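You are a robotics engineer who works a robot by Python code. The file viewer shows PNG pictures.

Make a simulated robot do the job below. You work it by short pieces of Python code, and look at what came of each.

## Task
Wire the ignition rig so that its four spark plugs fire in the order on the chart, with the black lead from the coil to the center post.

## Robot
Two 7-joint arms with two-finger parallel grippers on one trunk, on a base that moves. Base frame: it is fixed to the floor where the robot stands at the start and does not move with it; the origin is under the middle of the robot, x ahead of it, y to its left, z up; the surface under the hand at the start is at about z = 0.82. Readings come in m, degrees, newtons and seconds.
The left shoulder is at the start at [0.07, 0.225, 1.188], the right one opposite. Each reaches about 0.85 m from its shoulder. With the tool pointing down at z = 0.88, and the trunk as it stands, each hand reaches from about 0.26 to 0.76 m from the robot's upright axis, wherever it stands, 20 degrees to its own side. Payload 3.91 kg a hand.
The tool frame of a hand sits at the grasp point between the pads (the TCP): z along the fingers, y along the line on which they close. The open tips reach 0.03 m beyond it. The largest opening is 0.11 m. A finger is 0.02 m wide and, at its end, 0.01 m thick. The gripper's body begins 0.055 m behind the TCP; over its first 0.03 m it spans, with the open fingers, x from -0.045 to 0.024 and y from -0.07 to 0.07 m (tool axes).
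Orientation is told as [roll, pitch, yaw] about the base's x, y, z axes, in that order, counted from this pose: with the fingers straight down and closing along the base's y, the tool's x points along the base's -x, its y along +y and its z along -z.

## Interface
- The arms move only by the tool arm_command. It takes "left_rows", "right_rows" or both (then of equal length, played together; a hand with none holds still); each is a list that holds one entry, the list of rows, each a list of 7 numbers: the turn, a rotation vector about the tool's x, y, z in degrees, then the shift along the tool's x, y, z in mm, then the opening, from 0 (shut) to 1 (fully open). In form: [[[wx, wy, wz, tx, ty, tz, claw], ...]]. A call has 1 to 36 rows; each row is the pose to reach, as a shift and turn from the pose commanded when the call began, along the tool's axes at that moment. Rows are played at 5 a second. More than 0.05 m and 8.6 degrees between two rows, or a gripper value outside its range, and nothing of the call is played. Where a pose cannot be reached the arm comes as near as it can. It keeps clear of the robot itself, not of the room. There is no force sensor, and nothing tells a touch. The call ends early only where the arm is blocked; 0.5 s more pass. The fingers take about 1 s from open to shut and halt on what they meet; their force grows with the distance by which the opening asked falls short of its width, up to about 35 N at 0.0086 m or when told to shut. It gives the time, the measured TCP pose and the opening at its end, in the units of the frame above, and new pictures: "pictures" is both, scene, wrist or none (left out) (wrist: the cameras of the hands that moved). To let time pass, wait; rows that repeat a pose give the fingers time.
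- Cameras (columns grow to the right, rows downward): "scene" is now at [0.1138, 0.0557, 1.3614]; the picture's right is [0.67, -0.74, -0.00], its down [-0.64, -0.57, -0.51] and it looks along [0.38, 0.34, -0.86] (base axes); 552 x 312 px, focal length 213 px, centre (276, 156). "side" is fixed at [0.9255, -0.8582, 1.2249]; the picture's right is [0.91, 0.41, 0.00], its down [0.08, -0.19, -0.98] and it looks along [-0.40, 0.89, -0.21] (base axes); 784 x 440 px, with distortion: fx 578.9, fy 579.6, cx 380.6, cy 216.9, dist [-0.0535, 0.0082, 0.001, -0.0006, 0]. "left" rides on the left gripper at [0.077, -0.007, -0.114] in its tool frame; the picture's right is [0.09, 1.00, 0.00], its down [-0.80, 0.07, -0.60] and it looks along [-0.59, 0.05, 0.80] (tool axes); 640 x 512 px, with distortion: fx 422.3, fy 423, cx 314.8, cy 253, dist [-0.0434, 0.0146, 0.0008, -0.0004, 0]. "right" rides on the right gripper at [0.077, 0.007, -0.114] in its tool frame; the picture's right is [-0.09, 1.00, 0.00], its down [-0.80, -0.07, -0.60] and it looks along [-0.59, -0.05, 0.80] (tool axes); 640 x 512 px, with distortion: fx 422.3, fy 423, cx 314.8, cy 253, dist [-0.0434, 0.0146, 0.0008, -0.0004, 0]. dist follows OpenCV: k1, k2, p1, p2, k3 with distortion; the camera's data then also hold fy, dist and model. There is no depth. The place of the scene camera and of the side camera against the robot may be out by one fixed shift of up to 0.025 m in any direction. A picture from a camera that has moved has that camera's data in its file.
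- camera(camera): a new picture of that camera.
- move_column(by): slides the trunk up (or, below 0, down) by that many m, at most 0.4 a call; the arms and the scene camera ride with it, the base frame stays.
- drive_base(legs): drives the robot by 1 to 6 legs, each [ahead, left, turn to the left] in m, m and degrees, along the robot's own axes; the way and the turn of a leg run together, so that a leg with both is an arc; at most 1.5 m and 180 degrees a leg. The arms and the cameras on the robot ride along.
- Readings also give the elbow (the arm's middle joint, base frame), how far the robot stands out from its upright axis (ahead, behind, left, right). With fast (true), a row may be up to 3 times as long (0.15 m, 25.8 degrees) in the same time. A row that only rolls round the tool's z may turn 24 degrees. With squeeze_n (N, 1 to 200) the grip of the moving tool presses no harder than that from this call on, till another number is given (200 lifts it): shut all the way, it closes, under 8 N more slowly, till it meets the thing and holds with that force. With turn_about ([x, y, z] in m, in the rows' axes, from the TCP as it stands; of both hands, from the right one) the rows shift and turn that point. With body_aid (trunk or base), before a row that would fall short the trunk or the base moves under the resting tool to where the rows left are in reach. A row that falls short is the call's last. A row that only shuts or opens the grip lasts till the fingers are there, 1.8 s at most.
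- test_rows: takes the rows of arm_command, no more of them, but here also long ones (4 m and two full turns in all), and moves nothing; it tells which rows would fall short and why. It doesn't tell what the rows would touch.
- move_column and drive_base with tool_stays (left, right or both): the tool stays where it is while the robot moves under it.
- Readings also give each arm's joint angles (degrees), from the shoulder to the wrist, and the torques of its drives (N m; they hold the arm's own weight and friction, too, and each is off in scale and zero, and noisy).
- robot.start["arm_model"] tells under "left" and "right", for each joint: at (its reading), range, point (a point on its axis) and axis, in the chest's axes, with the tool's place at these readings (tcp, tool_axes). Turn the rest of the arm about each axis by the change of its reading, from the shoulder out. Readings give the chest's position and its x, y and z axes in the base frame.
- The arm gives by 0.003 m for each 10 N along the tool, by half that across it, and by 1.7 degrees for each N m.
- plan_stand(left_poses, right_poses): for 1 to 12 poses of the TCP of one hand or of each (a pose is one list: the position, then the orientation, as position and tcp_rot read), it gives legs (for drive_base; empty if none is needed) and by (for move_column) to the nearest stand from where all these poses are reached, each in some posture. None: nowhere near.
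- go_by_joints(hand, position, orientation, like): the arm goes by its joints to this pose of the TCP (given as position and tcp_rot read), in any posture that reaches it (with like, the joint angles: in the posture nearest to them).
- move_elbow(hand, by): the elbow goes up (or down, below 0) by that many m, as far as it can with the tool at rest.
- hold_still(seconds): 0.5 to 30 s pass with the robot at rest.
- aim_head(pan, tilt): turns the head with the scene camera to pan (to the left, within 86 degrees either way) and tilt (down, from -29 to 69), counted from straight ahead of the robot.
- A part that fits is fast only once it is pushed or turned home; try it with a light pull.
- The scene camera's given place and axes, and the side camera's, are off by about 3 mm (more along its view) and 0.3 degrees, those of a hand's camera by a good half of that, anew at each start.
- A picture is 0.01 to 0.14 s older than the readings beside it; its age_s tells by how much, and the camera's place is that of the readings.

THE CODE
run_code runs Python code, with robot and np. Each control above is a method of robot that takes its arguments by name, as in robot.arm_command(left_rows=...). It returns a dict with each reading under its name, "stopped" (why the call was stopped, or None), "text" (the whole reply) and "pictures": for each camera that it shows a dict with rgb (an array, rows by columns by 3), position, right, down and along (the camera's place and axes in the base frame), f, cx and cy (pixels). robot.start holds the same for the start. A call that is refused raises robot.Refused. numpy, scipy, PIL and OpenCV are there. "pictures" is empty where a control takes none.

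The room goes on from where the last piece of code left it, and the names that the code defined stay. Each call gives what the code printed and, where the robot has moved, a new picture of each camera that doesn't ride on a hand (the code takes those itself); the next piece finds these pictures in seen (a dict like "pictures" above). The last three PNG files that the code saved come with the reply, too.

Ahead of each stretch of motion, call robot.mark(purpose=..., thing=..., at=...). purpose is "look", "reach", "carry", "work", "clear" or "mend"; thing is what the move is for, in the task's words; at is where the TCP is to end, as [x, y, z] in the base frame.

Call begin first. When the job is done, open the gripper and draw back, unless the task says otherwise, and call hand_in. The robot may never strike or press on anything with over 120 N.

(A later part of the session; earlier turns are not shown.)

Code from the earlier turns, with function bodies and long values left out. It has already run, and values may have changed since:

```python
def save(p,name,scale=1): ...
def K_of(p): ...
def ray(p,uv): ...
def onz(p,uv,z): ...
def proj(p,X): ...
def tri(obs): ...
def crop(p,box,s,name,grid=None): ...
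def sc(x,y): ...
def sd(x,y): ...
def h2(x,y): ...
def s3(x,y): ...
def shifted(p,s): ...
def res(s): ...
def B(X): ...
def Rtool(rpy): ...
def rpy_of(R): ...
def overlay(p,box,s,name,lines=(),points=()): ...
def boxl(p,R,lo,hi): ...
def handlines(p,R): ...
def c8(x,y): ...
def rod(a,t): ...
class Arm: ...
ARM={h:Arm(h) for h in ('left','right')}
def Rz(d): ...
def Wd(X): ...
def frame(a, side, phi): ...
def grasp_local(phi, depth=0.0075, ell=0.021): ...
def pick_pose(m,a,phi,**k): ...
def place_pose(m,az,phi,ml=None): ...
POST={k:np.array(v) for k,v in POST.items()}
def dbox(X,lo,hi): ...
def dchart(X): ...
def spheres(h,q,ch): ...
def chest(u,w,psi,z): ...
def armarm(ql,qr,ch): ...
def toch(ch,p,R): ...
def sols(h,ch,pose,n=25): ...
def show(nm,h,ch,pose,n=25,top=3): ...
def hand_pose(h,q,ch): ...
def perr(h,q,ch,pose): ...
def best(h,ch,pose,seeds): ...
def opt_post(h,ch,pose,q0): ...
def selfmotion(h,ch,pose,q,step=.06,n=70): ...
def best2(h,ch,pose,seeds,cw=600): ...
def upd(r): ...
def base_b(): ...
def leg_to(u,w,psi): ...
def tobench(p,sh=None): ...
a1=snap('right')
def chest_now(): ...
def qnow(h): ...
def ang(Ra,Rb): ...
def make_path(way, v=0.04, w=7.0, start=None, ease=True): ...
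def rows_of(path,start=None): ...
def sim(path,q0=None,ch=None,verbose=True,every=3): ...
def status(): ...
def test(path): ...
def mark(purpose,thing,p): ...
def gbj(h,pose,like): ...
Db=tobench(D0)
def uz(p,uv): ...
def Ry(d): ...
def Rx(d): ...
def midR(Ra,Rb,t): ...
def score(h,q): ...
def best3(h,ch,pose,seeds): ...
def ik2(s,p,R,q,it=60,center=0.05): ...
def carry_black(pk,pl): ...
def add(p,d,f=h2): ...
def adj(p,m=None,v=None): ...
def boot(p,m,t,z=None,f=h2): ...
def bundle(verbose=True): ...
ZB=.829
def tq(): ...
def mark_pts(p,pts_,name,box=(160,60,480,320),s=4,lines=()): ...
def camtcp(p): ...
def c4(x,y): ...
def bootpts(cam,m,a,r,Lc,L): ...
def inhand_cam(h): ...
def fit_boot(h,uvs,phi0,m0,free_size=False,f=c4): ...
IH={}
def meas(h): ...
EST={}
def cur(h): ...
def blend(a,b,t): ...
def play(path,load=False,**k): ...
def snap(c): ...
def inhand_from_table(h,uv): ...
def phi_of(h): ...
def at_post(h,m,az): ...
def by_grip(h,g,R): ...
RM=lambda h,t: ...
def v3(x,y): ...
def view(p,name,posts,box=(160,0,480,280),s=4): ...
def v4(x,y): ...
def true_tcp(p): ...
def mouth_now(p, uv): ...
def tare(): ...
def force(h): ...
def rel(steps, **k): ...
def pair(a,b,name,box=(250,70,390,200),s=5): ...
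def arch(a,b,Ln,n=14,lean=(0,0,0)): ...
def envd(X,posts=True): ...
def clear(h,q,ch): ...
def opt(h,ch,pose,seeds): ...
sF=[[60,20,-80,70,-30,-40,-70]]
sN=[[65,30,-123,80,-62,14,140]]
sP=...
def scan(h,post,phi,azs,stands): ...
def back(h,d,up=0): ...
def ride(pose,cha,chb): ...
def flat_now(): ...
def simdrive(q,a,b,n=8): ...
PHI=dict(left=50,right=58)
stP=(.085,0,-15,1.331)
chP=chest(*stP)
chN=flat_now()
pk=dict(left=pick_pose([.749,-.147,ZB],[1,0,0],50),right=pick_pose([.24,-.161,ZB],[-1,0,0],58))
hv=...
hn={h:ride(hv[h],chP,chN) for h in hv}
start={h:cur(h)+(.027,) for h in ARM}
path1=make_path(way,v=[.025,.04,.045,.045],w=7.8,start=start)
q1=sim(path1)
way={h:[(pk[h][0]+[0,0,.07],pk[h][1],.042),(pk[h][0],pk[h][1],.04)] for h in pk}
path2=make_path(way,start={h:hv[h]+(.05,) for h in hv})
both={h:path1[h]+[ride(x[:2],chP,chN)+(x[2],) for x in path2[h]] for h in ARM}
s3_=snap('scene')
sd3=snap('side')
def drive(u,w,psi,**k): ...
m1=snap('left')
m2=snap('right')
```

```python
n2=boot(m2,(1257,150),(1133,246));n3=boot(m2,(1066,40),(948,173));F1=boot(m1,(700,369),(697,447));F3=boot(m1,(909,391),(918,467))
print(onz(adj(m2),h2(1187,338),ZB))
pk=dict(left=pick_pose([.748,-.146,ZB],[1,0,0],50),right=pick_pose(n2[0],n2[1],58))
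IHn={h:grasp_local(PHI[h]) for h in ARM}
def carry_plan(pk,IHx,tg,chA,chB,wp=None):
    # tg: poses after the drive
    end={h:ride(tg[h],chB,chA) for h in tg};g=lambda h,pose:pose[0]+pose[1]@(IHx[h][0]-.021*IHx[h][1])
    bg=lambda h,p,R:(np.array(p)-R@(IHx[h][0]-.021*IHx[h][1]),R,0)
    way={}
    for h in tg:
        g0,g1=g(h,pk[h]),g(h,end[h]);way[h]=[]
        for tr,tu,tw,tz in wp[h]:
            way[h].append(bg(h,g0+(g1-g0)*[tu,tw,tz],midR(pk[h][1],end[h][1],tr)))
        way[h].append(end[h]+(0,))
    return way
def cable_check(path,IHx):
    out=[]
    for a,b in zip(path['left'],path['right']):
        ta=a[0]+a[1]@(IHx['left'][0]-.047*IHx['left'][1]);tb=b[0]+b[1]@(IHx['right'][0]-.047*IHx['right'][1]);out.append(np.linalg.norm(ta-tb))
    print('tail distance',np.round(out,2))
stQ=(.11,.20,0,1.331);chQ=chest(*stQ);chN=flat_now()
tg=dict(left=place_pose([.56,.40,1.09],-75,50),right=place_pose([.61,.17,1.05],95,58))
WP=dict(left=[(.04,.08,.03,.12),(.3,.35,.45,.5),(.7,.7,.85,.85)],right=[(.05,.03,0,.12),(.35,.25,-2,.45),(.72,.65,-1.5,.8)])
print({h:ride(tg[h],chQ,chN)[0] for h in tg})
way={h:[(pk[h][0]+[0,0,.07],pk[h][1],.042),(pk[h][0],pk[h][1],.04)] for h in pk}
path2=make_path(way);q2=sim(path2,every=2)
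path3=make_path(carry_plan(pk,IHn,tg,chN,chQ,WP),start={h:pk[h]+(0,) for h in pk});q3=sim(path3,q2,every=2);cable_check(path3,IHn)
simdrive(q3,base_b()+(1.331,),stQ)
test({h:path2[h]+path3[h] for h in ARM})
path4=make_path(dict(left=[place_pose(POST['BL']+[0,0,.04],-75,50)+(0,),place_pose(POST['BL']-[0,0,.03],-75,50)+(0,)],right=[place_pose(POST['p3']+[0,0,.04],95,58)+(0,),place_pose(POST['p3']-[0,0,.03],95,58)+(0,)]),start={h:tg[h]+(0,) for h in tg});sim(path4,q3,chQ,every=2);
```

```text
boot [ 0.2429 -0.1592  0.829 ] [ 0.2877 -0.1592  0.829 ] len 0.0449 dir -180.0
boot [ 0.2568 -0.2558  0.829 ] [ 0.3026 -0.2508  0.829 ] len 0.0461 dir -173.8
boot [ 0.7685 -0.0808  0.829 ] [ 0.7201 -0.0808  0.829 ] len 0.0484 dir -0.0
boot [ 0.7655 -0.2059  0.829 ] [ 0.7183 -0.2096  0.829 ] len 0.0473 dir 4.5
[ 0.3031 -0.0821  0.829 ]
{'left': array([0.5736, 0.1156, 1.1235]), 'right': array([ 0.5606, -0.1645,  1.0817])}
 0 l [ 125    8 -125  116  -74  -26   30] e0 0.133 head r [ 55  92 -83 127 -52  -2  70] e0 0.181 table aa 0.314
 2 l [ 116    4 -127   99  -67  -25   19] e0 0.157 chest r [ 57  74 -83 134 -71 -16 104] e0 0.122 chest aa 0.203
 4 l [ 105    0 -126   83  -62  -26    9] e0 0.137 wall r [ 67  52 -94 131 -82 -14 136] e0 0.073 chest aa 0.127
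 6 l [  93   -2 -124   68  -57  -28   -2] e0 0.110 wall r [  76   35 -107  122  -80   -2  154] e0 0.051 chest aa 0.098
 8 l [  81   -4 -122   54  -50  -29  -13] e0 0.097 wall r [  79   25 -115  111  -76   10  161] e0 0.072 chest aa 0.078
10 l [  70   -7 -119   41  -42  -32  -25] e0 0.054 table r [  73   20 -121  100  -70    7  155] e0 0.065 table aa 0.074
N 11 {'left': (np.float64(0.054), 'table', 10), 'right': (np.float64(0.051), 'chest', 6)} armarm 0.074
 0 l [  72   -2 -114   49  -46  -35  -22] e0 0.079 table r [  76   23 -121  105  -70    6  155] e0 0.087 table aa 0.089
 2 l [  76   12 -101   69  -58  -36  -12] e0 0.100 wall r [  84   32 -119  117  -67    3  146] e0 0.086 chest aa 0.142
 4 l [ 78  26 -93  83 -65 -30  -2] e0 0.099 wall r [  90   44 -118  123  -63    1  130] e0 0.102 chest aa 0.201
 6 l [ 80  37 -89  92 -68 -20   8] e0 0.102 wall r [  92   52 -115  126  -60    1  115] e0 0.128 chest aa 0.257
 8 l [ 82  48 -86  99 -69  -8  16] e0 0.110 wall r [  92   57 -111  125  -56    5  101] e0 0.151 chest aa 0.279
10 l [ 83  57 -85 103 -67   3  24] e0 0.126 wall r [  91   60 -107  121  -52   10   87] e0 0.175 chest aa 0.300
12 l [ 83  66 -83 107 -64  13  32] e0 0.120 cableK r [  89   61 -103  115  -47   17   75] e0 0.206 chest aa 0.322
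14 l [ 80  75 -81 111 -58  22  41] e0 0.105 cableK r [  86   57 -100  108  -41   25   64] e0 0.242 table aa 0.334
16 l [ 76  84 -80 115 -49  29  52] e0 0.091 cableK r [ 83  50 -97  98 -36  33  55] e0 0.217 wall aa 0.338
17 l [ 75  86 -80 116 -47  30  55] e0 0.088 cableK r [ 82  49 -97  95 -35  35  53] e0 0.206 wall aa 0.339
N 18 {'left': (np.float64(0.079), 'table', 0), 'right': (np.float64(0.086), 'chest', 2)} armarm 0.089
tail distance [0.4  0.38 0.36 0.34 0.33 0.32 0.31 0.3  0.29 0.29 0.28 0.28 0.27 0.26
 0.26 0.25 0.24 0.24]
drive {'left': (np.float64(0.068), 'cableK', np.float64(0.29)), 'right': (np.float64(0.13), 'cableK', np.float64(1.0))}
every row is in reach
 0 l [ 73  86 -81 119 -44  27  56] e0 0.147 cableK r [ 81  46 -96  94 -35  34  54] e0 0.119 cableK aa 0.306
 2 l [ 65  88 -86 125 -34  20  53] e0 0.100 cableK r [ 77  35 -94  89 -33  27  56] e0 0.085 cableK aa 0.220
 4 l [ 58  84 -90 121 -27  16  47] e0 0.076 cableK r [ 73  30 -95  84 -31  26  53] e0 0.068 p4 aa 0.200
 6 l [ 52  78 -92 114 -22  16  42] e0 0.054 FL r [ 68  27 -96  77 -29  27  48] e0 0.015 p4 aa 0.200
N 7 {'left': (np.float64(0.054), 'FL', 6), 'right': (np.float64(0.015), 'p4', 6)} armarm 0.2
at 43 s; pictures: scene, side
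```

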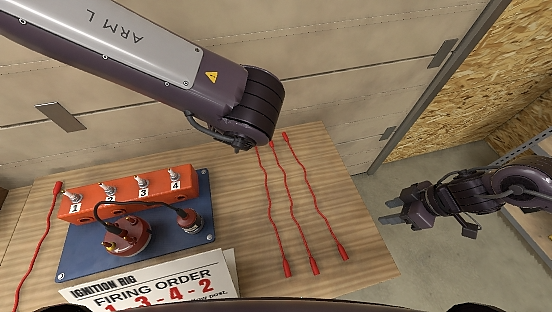

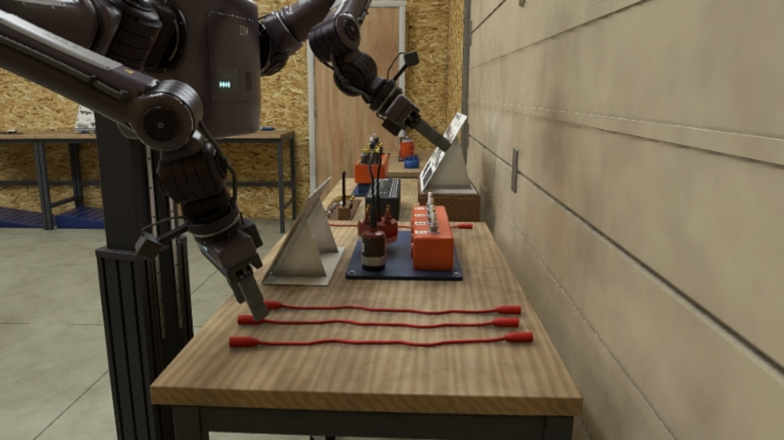

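```python
way={h:[(pk[h][0]+[0,0,.05],pk[h][1],.04)] for h in pk}
way['left'].insert(0,(np.array([.665,-.10,1.02]),midR(cur('left')[1],pk['left'][1],.6),.044))
way['right'].insert(0,(np.array([.31,-.25,.925]),midR(cur('right')[1],pk['right'][1],.6),.044))
path=make_path(way);sim(path,verbose=False);play(path)
o1=snap('left');o2=snap('right')
crop(o1,(160,20,480,300),4,'a.png',20);crop(o2,(160,20,480,300),4,'b.png',20)
def w4(x,y): return (160+x/4-.5,20+y/4-.5)
```

```text
N 10 {'left': (np.float64(0.097), 'wall', 9), 'right': (np.float64(0.085), 'chest', 8)} armarm 0.076
left err mm [ 0.6  0.  -0.2] deg 0.5
right err mm [ 1.1 -1.7  1.7] deg 0.16
t 46.0 stopped None base [  0.088   0.013 -14.526] chest z 1.331
left [ 0.7143 -0.146   0.9008] open 0.0455 q [80.6, -6.3, -125.2, 52.8, -49.1, -27.9, -10.6] elbow [0.48 0.09 1.27]
right [ 0.2753 -0.1598  0.9028] open 0.0402 q [76.2, 25.3, -115.0, 109.5, -76.3, 7.8, 159.0] elbow [ 0.33 -0.4   1.26]
{'left': [19.22, -0.52, 4.45, -2.68, 0.24, -0.8, -0.1], 'right': [10.86, 1.54, 5.81, 2.91, -0.49, 0.41, 0.0]}
at 46 s; pictures: scene, side, a.png, b.png
```

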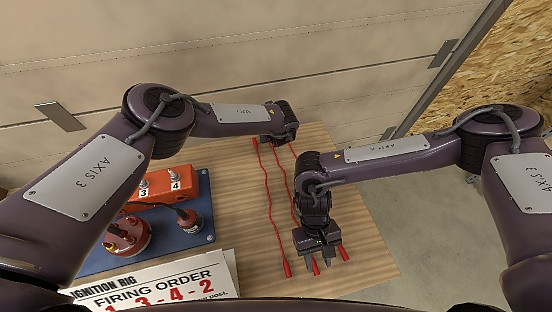

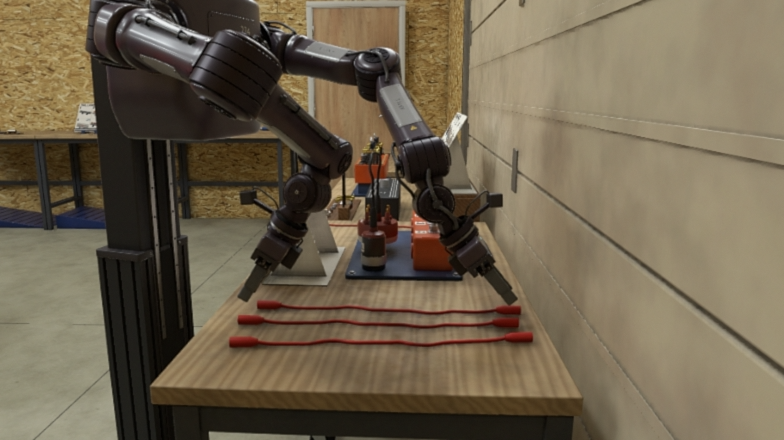

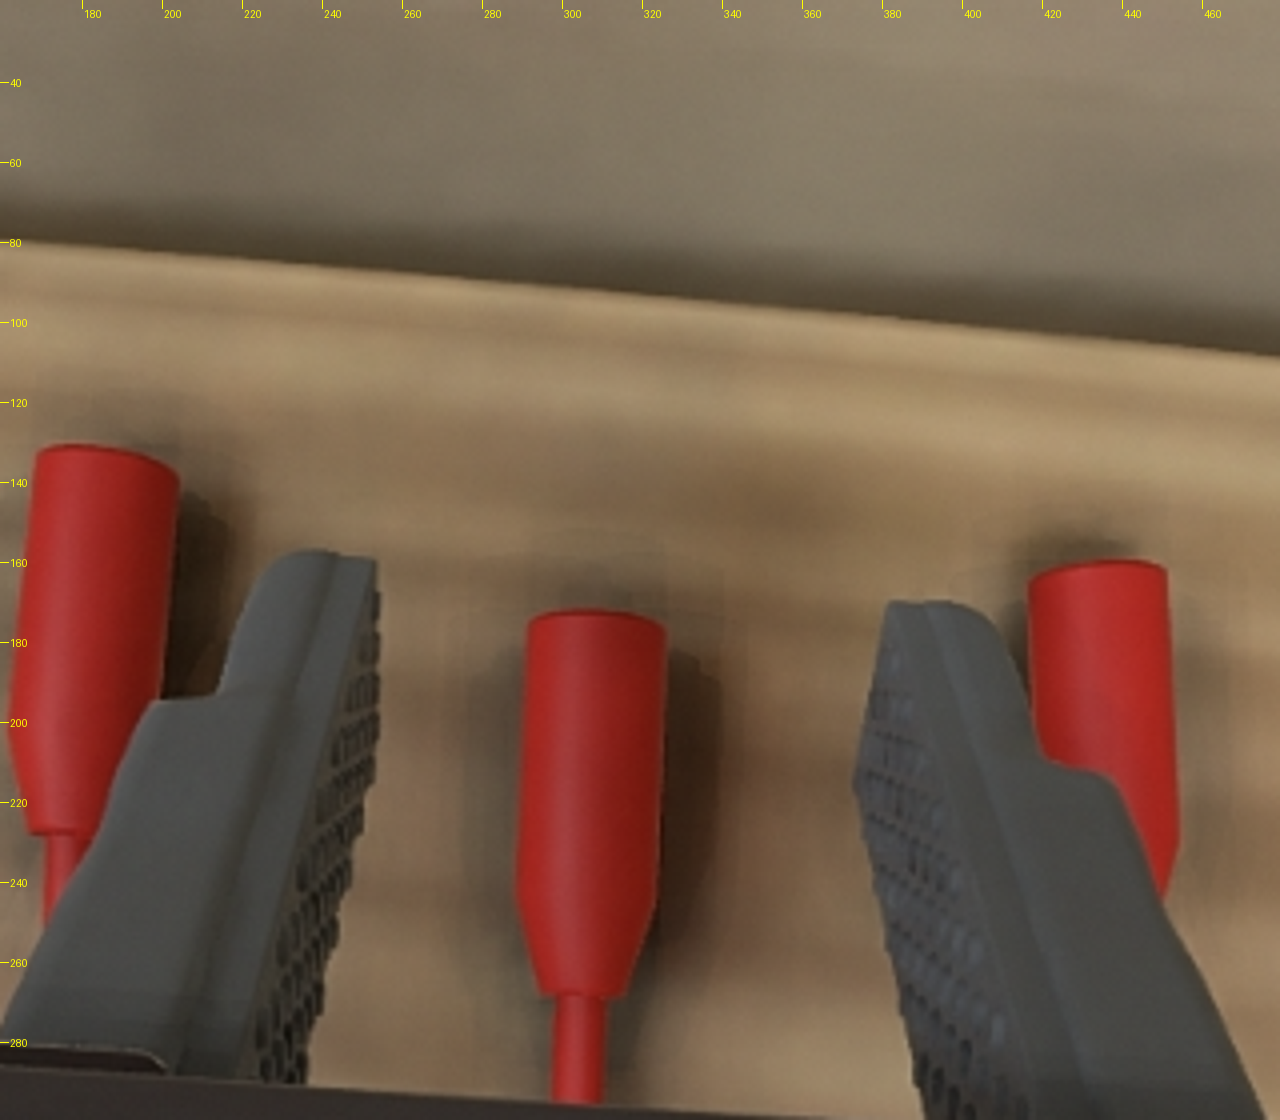

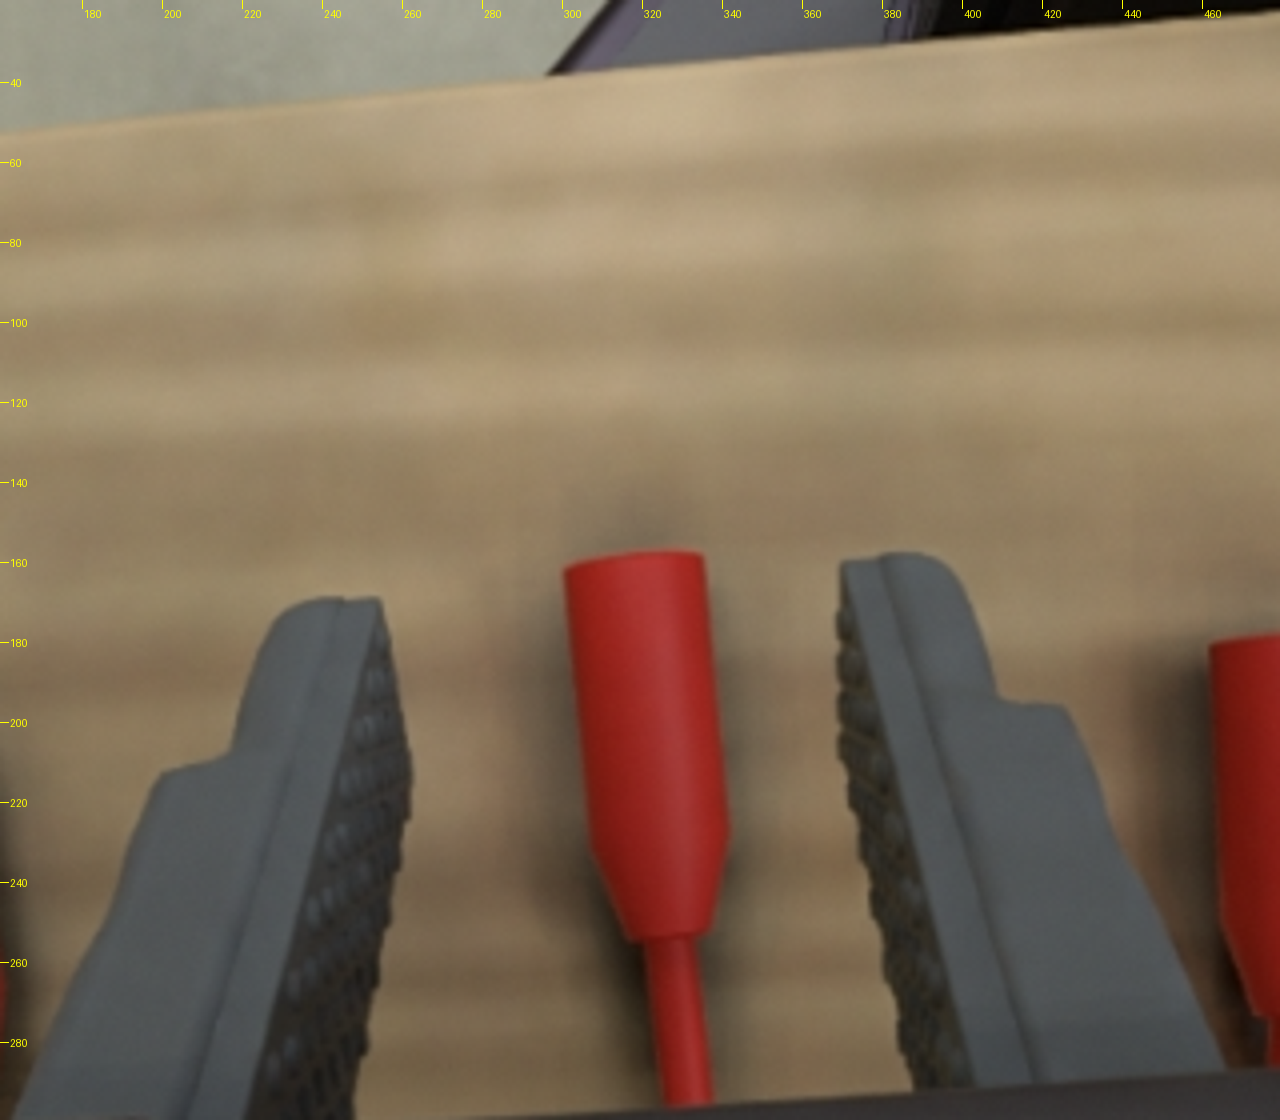

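```python
print('base side',[Rz(14.5)@(onz(adj(o2),w4(*uv),z)-[.088,.013,0]) for uv in((548,73),(608,2)) for z in(.2,.3)])
bl=boot(o1,(597,629),(581,993),f=w4);br=boot(o2,(635,561),(669,936),f=w4)
boot(o1,(108,465),(59,826),f=w4)
def grasp(pk,v=(.03,.008)):
    way={h:[(pk[h][0]+[0,0,.012],pk[h][1],.038),(pk[h][0],pk[h][1],.038)] for h in pk}
    path=make_path(way,v=list(v))
    for h in pk: path[h].append(pk[h]+(0,))
    return play(path)
pk=dict(left=pick_pose(*bl,50,depth=.0077,ell=.022),right=pick_pose(*br,58,depth=.0077,ell=.022))
grasp(pk)
o3=snap('left');o4=snap('right')
crop(o3,(160,20,480,300),4,'a.png',20);crop(o4,(160,20,480,300),4,'b.png',20)
```

```text
base side [array([-0.1133, -0.2506,  0.2   ]), array([-0.0735, -0.2345,  0.3   ]), array([-0.1512, -0.2279,  0.2   ]), array([-0.1069, -0.2145,  0.3   ])]
boot [ 0.75   -0.1441  0.829 ] [ 0.7048 -0.1454  0.829 ] len 0.0452 dir 1.6
boot [ 0.2424 -0.1593  0.829 ] [ 0.2886 -0.1583  0.829 ] len 0.0462 dir -178.8
boot [ 0.7656 -0.0823  0.829 ] [ 0.7205 -0.0806  0.829 ] len 0.0452 dir -2.2
left err mm [-0.5  1.  -0.6] deg 0.43
right err mm [ 0.4 -0.  -1. ] deg 0.19
t 47.9 stopped None base [  0.088   0.013 -14.526] chest z 1.333
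left [ 0.7149 -0.1447  0.8505] open 0.0154 q [70.0, -8.8, -120.9, 39.5, -43.5, -30.7, -21.1] elbow [0.46 0.08 1.22]
right [ 0.2757 -0.1586  0.8517] open 0.0157 q [73.6, 20.2, -122.0, 101.0, -69.3, 6.7, 154.8] elbow [ 0.34 -0.38  1.24]
{'left': [18.59, -2.98, 3.99, -2.1, 0.32, -0.72, -0.13], 'right': [11.34, 0.3, 5.06, 2.44, -0.68, 0.34, 0.07]}
at 48 s; pictures: scene, side, a.png, b.png
```

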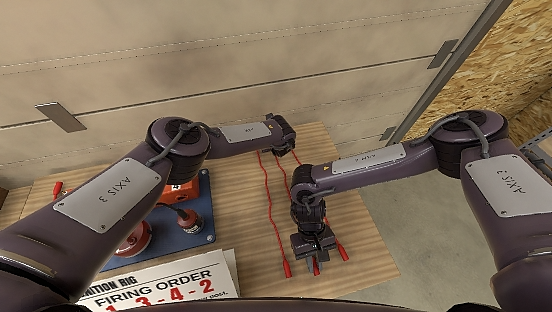

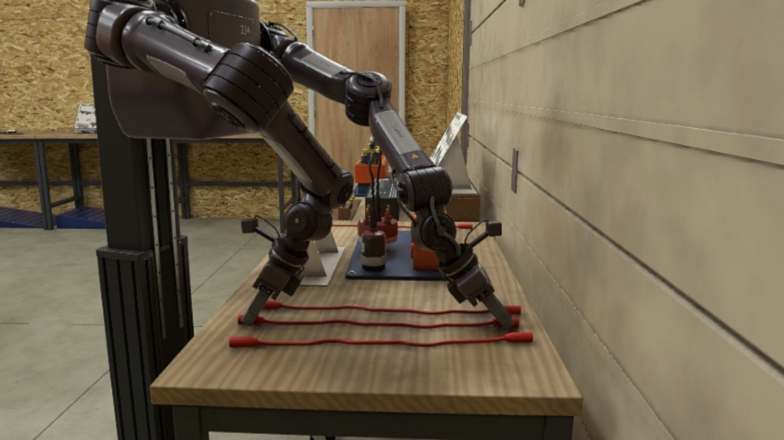

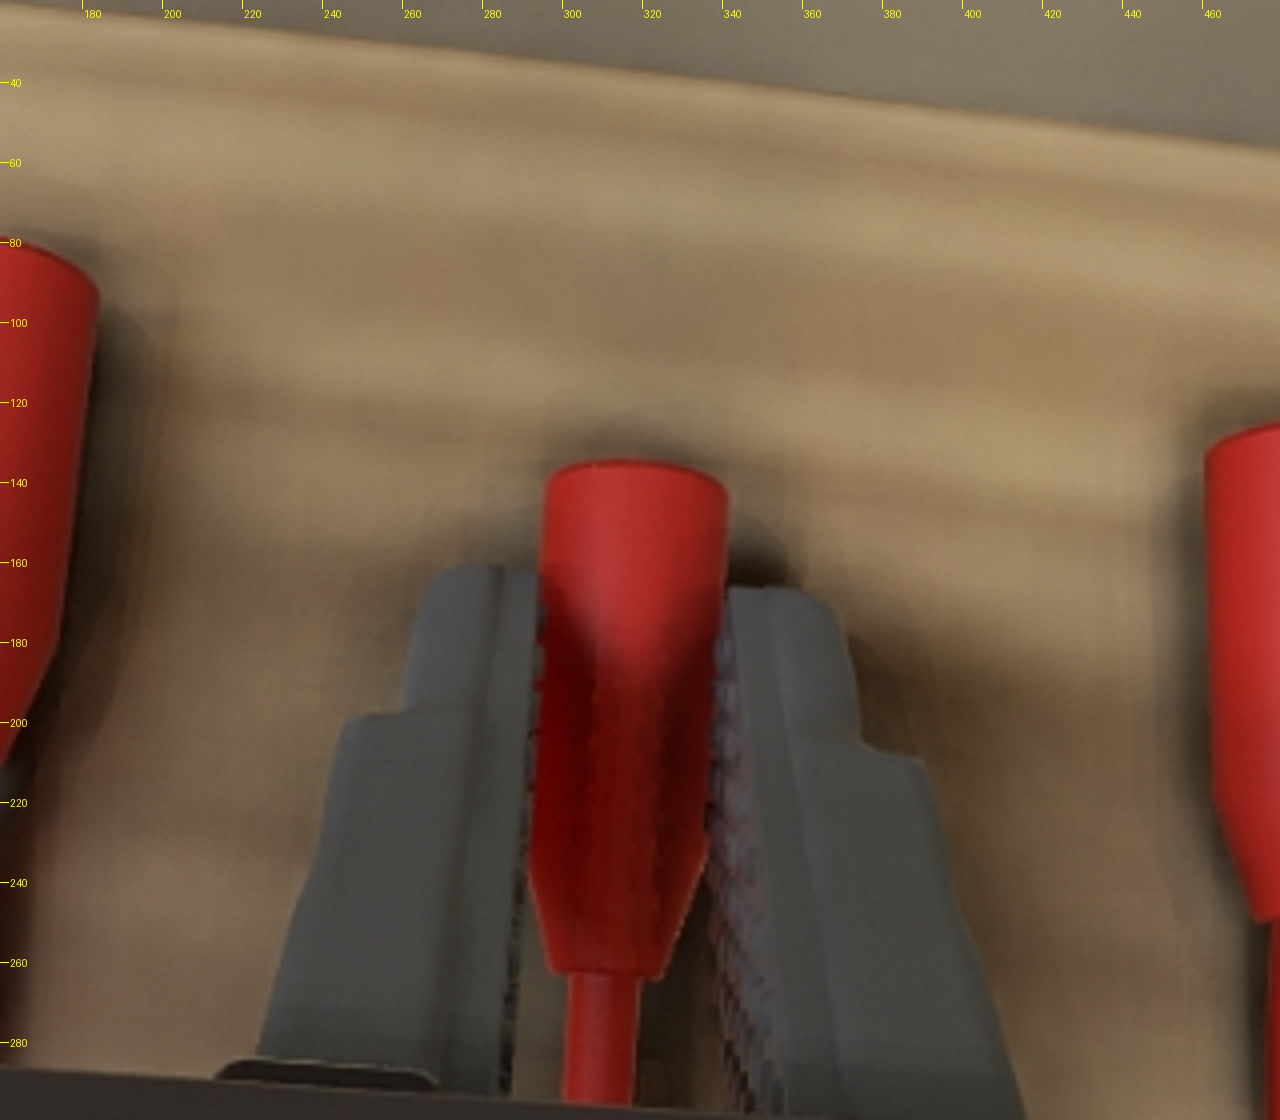

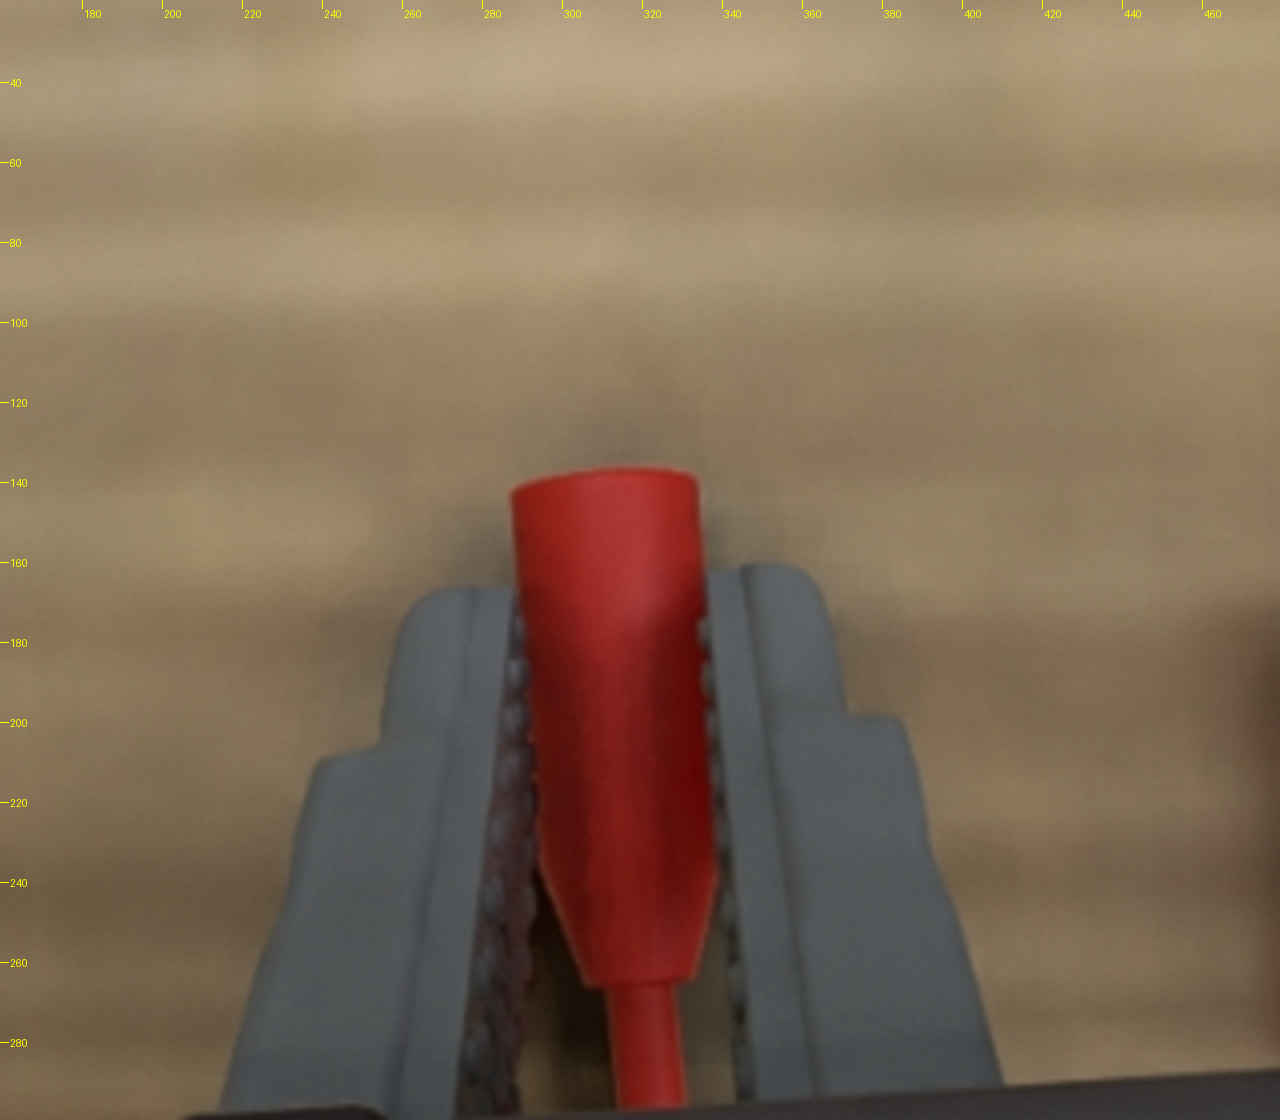

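```python
IH['left']=inhand_from_table('left',w4(637,491));IH['right']=inhand_from_table('right',w4(604,487))
chN=flat_now();pkn={h:cur(h) for h in ARM}
tg=dict(left=at_post('left',[.56,.40,1.09],-75),right=at_post('right',[.61,.17,1.05],95))
path3=make_path(carry_plan(pkn,IH,tg,chN,chQ,WP));q3=sim(path3,verbose=False);cable_check(path3,IH);simdrive(q3,base_b()+(1.331,),stQ)
mark('carry','red lead for plug 3',at_post('left',POST['BL'],-75)[0])
play(path3)
s4=snap('scene');sd4=snap('side')
```

```text
left mouth in hand [ 0.0144 -0.0003  0.0401] phi 50.1
right mouth in hand [0.016  0.0001 0.0367] phi 58.0
N 18 {'left': (np.float64(0.078), 'table', 0), 'right': (np.float64(0.087), 'table', 0)} armarm 0.084
tail distance [0.4  0.38 0.36 0.35 0.34 0.33 0.31 0.3  0.29 0.29 0.28 0.28 0.27 0.26
 0.26 0.25 0.24 0.24]
drive {'left': (np.float64(0.07), 'cableK', np.float64(0.29)), 'right': (np.float64(0.131), 'cableK', np.float64(1.0))}
left err mm [ 0.8 -1.2  1. ] deg 0.33
right err mm [-1.9  2.2 -0. ] deg 0.22
t 52.6 stopped None base [  0.088   0.013 -14.526] chest z 1.334
left [0.5741 0.1147 1.1289] open 0.0153 q [71.8, 85.7, -75.4, 117.4, -47.9, 29.6, 56.1] elbow [0.33 0.49 1.32]
right [ 0.5602 -0.1632  1.0848] open 0.0157 q [89.8, 49.3, -107.6, 97.4, -26.3, 36.7, 57.8] elbow [ 0.25 -0.49  1.33]
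{'left': [9.26, 3.43, 8.3, 0.59, 1.28, 0.24, -0.07], 'right': [14.01, 1.55, 8.81, 0.17, 1.46, 0.49, -0.02]}
at 53 s; pictures: scene, side
```

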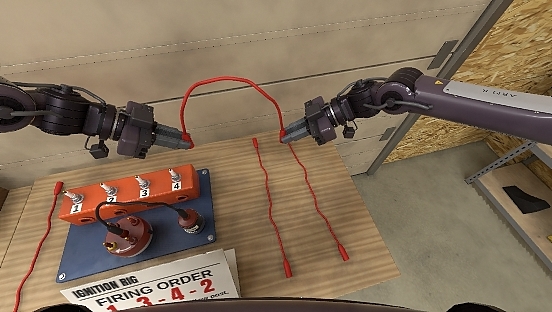

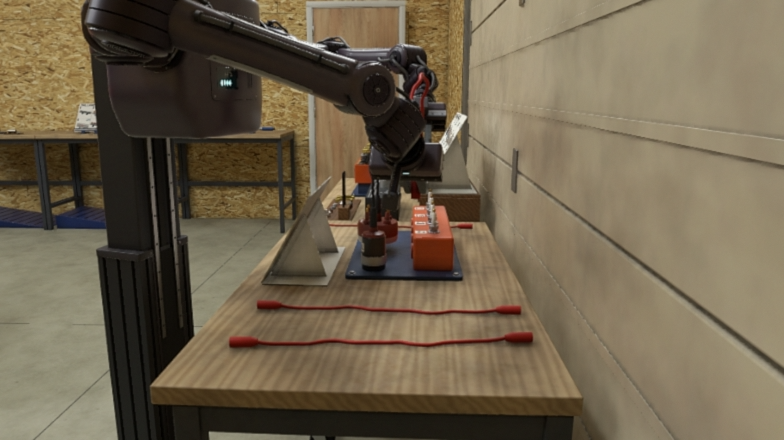

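```python
out=[]
for psi in(10,0,-8):
  for w in(.12,.17,.22,.27):
    for u in(.03,.07,.11):
      for z in(1.332,1.38):
        ch=chest(u,w,psi,z)
        L_=[opt('right',ch,pick_pose([.2565,-.083,ZB],[-1,0,0],68),sN),opt('right',ch,pick_pose([.766,-.082,ZB],[1,0,0],54),sF),
            opt('right',ch,place_pose(POST['p3']-[0,0,.028],92,58),sP[:1]),opt('right',ch,place_pose(POST['p4']-[0,0,.028],85,68),sP[:1]),opt('right',ch,place_pose(POST['BR']-[0,0,.028],105,54),sP[:1]),opt('left',ch,place_pose(POST['BL']-[0,0,.028],-75,50),sP[:1])]
        if all(L_):
            m=[round(score(h,x[1])) for h,x in zip(['right']*5+['left'],L_)];out.append((min(m),psi,u,w,z,m,round(L_[0][2][0],3),L_[0][2][1],np.degrees(L_[0][1]).round()))
for o in sorted(out,key=lambda o:-o[0])[:14]: print(*o)
```

```text
32 10 0.07 0.27 1.38 [32, 54, 53, 45, 49, 49] 0.076 chart [  55.   79. -115.  105.  -52.   -8.  122.]
31 10 0.11 0.22 1.38 [31, 60, 56, 54, 50, 43] 0.076 chart [  50.   76. -114.  113.  -50.  -16.  130.]
31 10 0.11 0.27 1.38 [31, 60, 56, 48, 47, 42] 0.076 chart [  51.   82. -116.  109.  -48.  -12.  121.]
30 10 0.11 0.17 1.38 [30, 60, 56, 58, 52, 46] 0.076 chart [  50.   68. -113.  114.  -52.  -19.  139.]
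30 10 0.07 0.22 1.38 [30, 58, 53, 50, 50, 50] 0.076 chart [  55.   73. -114.  108.  -54.  -11.  131.]
28 10 0.07 0.17 1.38 [28, 60, 54, 55, 50, 51] 0.076 chart [  54.   66. -113.  110.  -56.  -14.  139.]
28 10 0.03 0.27 1.38 [28, 39, 50, 40, 47, 51] 0.076 chart [  59.   75. -115.  100.  -56.   -4.  122.]
27 10 0.03 0.22 1.38 [27, 44, 51, 46, 47, 50] 0.076 chart [  59.   69. -114.  103.  -57.   -7.  130.]
27 0 0.11 0.27 1.38 [27, 56, 49, 48, 46, 35] 0.076 chart [  58.   71. -116.  106.  -57.  -12.  122.]
26 10 0.03 0.17 1.38 [26, 46, 48, 51, 48, 49] 0.076 chart [  58.   63. -112.  105.  -58.   -9.  138.]
26 10 0.11 0.27 1.332 [26, 63, 52, 50, 40, 34] 0.076 chart [  58.   90. -116.  118.  -56.  -13.  122.]
26 0 0.11 0.22 1.38 [26, 59, 50, 53, 46, 36] 0.076 chart [  58.   65. -115.  109.  -58.  -15.  131.]
25 10 0.07 0.12 1.38 [25, 60, 46, 60, 46, 49] 0.076 chart [  54.   58. -111.  110.  -58.  -15.  147.]
24 10 0.03 0.12 1.38 [24, 47, 40, 55, 42, 46] 0.076 chart [  58.   56. -111.  105.  -60.  -10.  146.]
at 53 s; pictures: none, as the robot has not moved
```

```python
stQ=(.11,.235,8,1.333);simdrive({h:qnow(h) for h in ARM},base_b()+(1.333,),stQ)
print({h:ride(cur(h),flat_now(),chest(*stQ))[0] for h in ARM})
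drive(*stQ[:3])
AZ=dict(left=-75,right=93);TG=dict(left='BL',right='p3')
way={h:[at_post(h,POST[TG[h]]+[0,0,.05],AZ[h])+(0,),at_post(h,POST[TG[h]]+[0,0,.011],AZ[h])+(0,)] for h in ARM}
way['left'][0]=at_post('left',POST['BL']+[.002,.02,.055],AZ['left'])+(0,)
path=make_path(way,v=[.035,.018]);sim(path,every=2);cable_check(path,IH);test(path)
q1_=snap('left');q2_=snap('right');save(q1_,'a.png',2);save(q2_,'b.png',2)
```

```text
drive {'left': (np.float64(0.071), 'cableK', np.float64(0.29)), 'right': (np.float64(0.095), 'cableK', np.float64(1.0))}
{'left': array([0.5201, 0.5153, 1.1282]), 'right': array([0.6136, 0.2533, 1.0841])}
t 55.0 stopped None base [0.106 0.234 8.274] chest z 1.334
left [0.5172 0.5206 1.1291] open 0.0153 q [71.7, 85.8, -75.5, 117.3, -47.6, 29.7, 56.2] elbow [0.14 0.77 1.33]
right [0.6092 0.2618 1.0856] open 0.0157 q [89.8, 49.3, -107.5, 97.5, -26.3, 36.6, 57.8] elbow [ 0.45 -0.16  1.32]
 0 l [ 70  84 -77 119 -45  27  56] e0 0.202 p1 r [  88   49 -106   97  -27   35   58] e0 0.095 cableK aa 0.313
 2 l [ 65  77 -80 122 -40  18  55] e0 0.145 cableK r [  83   50 -103   99  -25   29   59] e0 0.085 cableK aa 0.251
 4 l [ 60  71 -83 120 -37  14  51] e0 0.101 cableK r [  79   51 -101  100  -23   24   59] e0 0.078 cableK aa 0.213
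 6 l [ 56  67 -84 117 -34  10  48] e0 0.077 cableK r [  74   49 -100   97  -23   24   56] e0 0.064 p4 aa 0.198
 7 l [ 55  66 -84 116 -34  10  47] e0 0.075 cableK r [  73   49 -100   96  -23   24   55] e0 0.056 p4 aa 0.197
N 8 {'left': (np.float64(0.075), 'cableK', 7), 'right': (np.float64(0.056), 'p4', 7)} armarm 0.197
tail distance [0.21 0.18 0.16 0.15 0.15 0.14 0.14 0.14]
every row is in reach
at 55 s; pictures: scene, side, a.png, b.png
```

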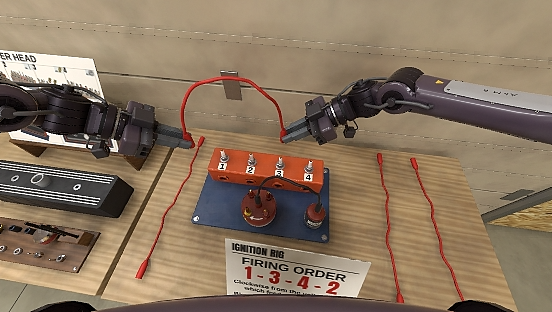

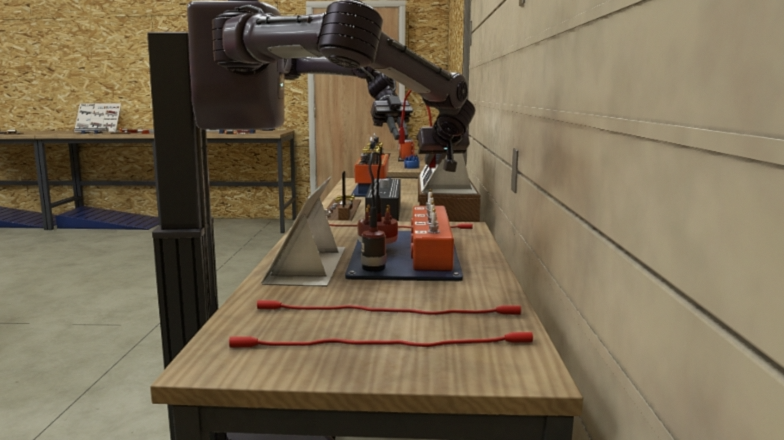

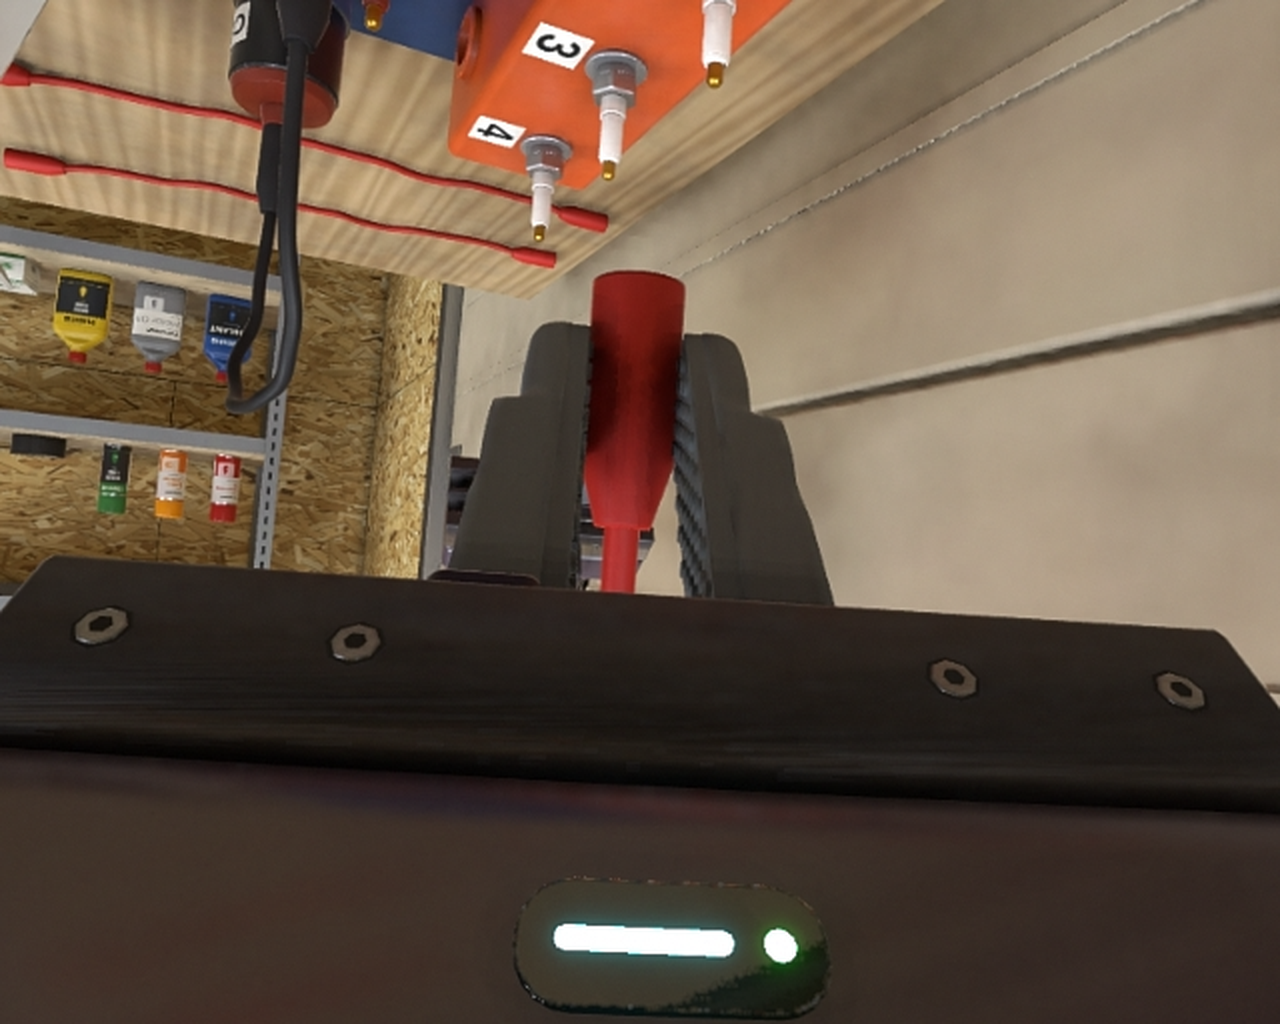

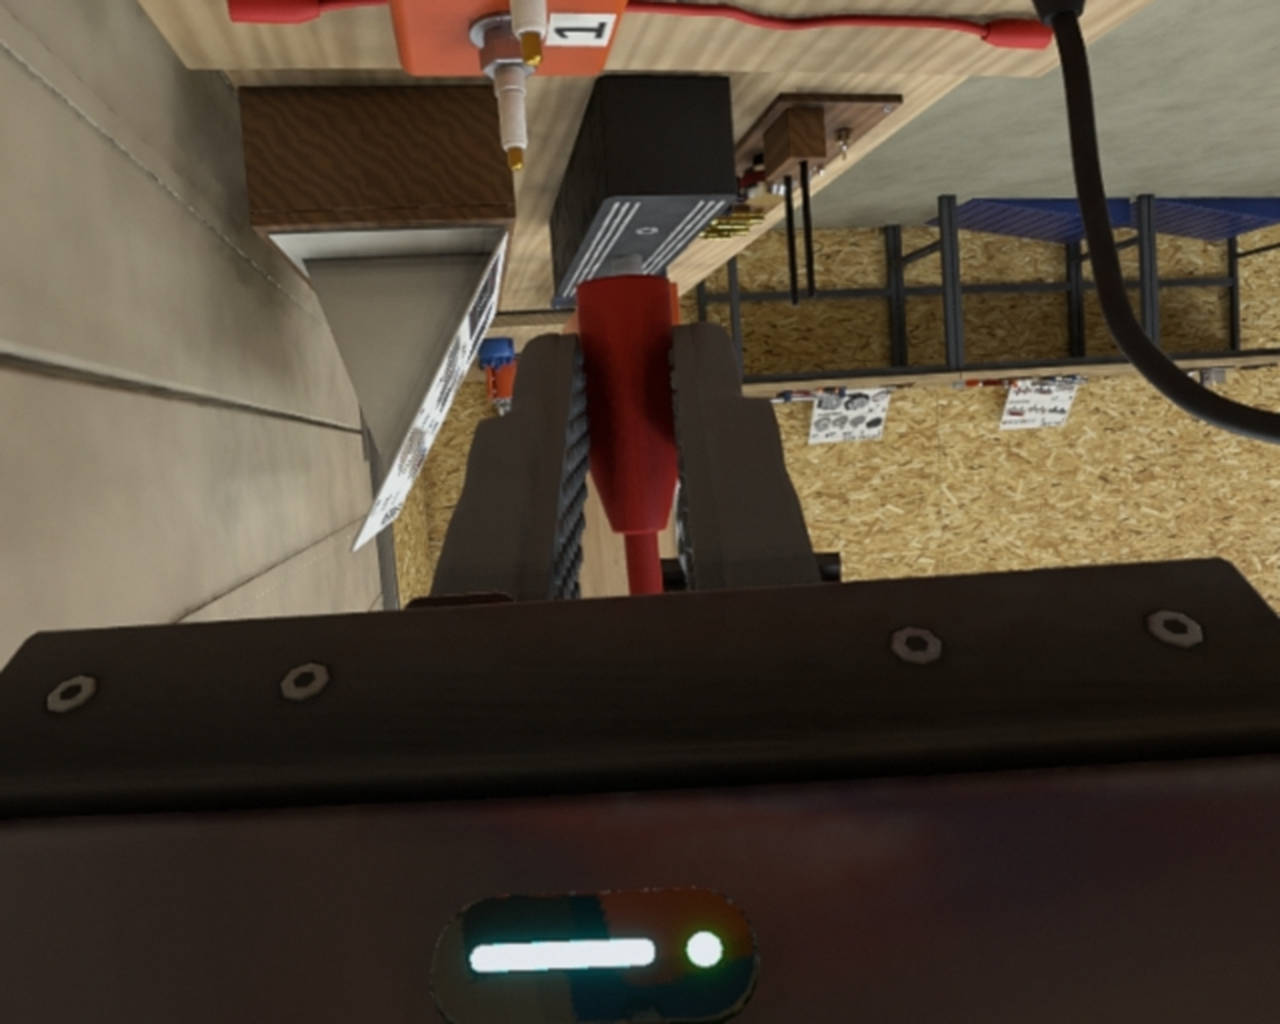

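```python
add(q1_,dict(p4=(539,235),p3=(609,173),p2=(715,79),BR=(373,22)));add(q2_,dict(p2=(532,55),p1=(516,164)))
MOUNT,V,XB=bundle(False);print(V[q1_['id']],V[q2_['id']])
for k in POST: POST[k]=XB[k].copy()
way={h:[at_post(h,POST[TG[h]]+[0,0,.05],AZ[h])+(0,),at_post(h,POST[TG[h]]+[0,0,.011],AZ[h])+(0,)] for h in ARM}
way['left'][0]=at_post('left',POST['BL']+[.002,.02,.055],AZ['left'])+(0,)
path=make_path(way,v=[.032,.016]);play(path)
r1=snap('left');r2=snap('right')
view(r1,'a.png',['cen','FL','BL','FR','BR','p3','p4']);view(r2,'b.png',['p1','p2','p3','p4'])
```

```text
[ 0.0005  0.0001  0.0001 -0.0001 -0.0002  0.0006] [ 0.0003 -0.0001 -0.0002 -0.0003 -0.0001 -0.0003]
left err mm [-0.7  0.   0.1] deg 0.24
right err mm [ 0.3 -3.5 -1.1] deg 0.37
t 57.6 stopped None base [0.106 0.234 8.274] chest z 1.336
left [0.4882 0.3822 0.9895] open 0.0153 q [56.9, 66.6, -86.6, 116.9, -32.3, 9.9, 47.7] elbow [0.22 0.75 1.26]
right [0.6098 0.2649 1.0086] open 0.0157 q [77.8, 49.1, -107.3, 96.4, -17.0, 24.8, 57.6] elbow [ 0.45 -0.16  1.28]
{'left': [10.98, 4.38, 7.22, 3.69, 1.06, 0.37, -0.07], 'right': [13.87, 2.22, 8.29, 1.79, 1.56, 0.41, 0.0]}
at 58 s; pictures: scene, side, a.png, b.png
```

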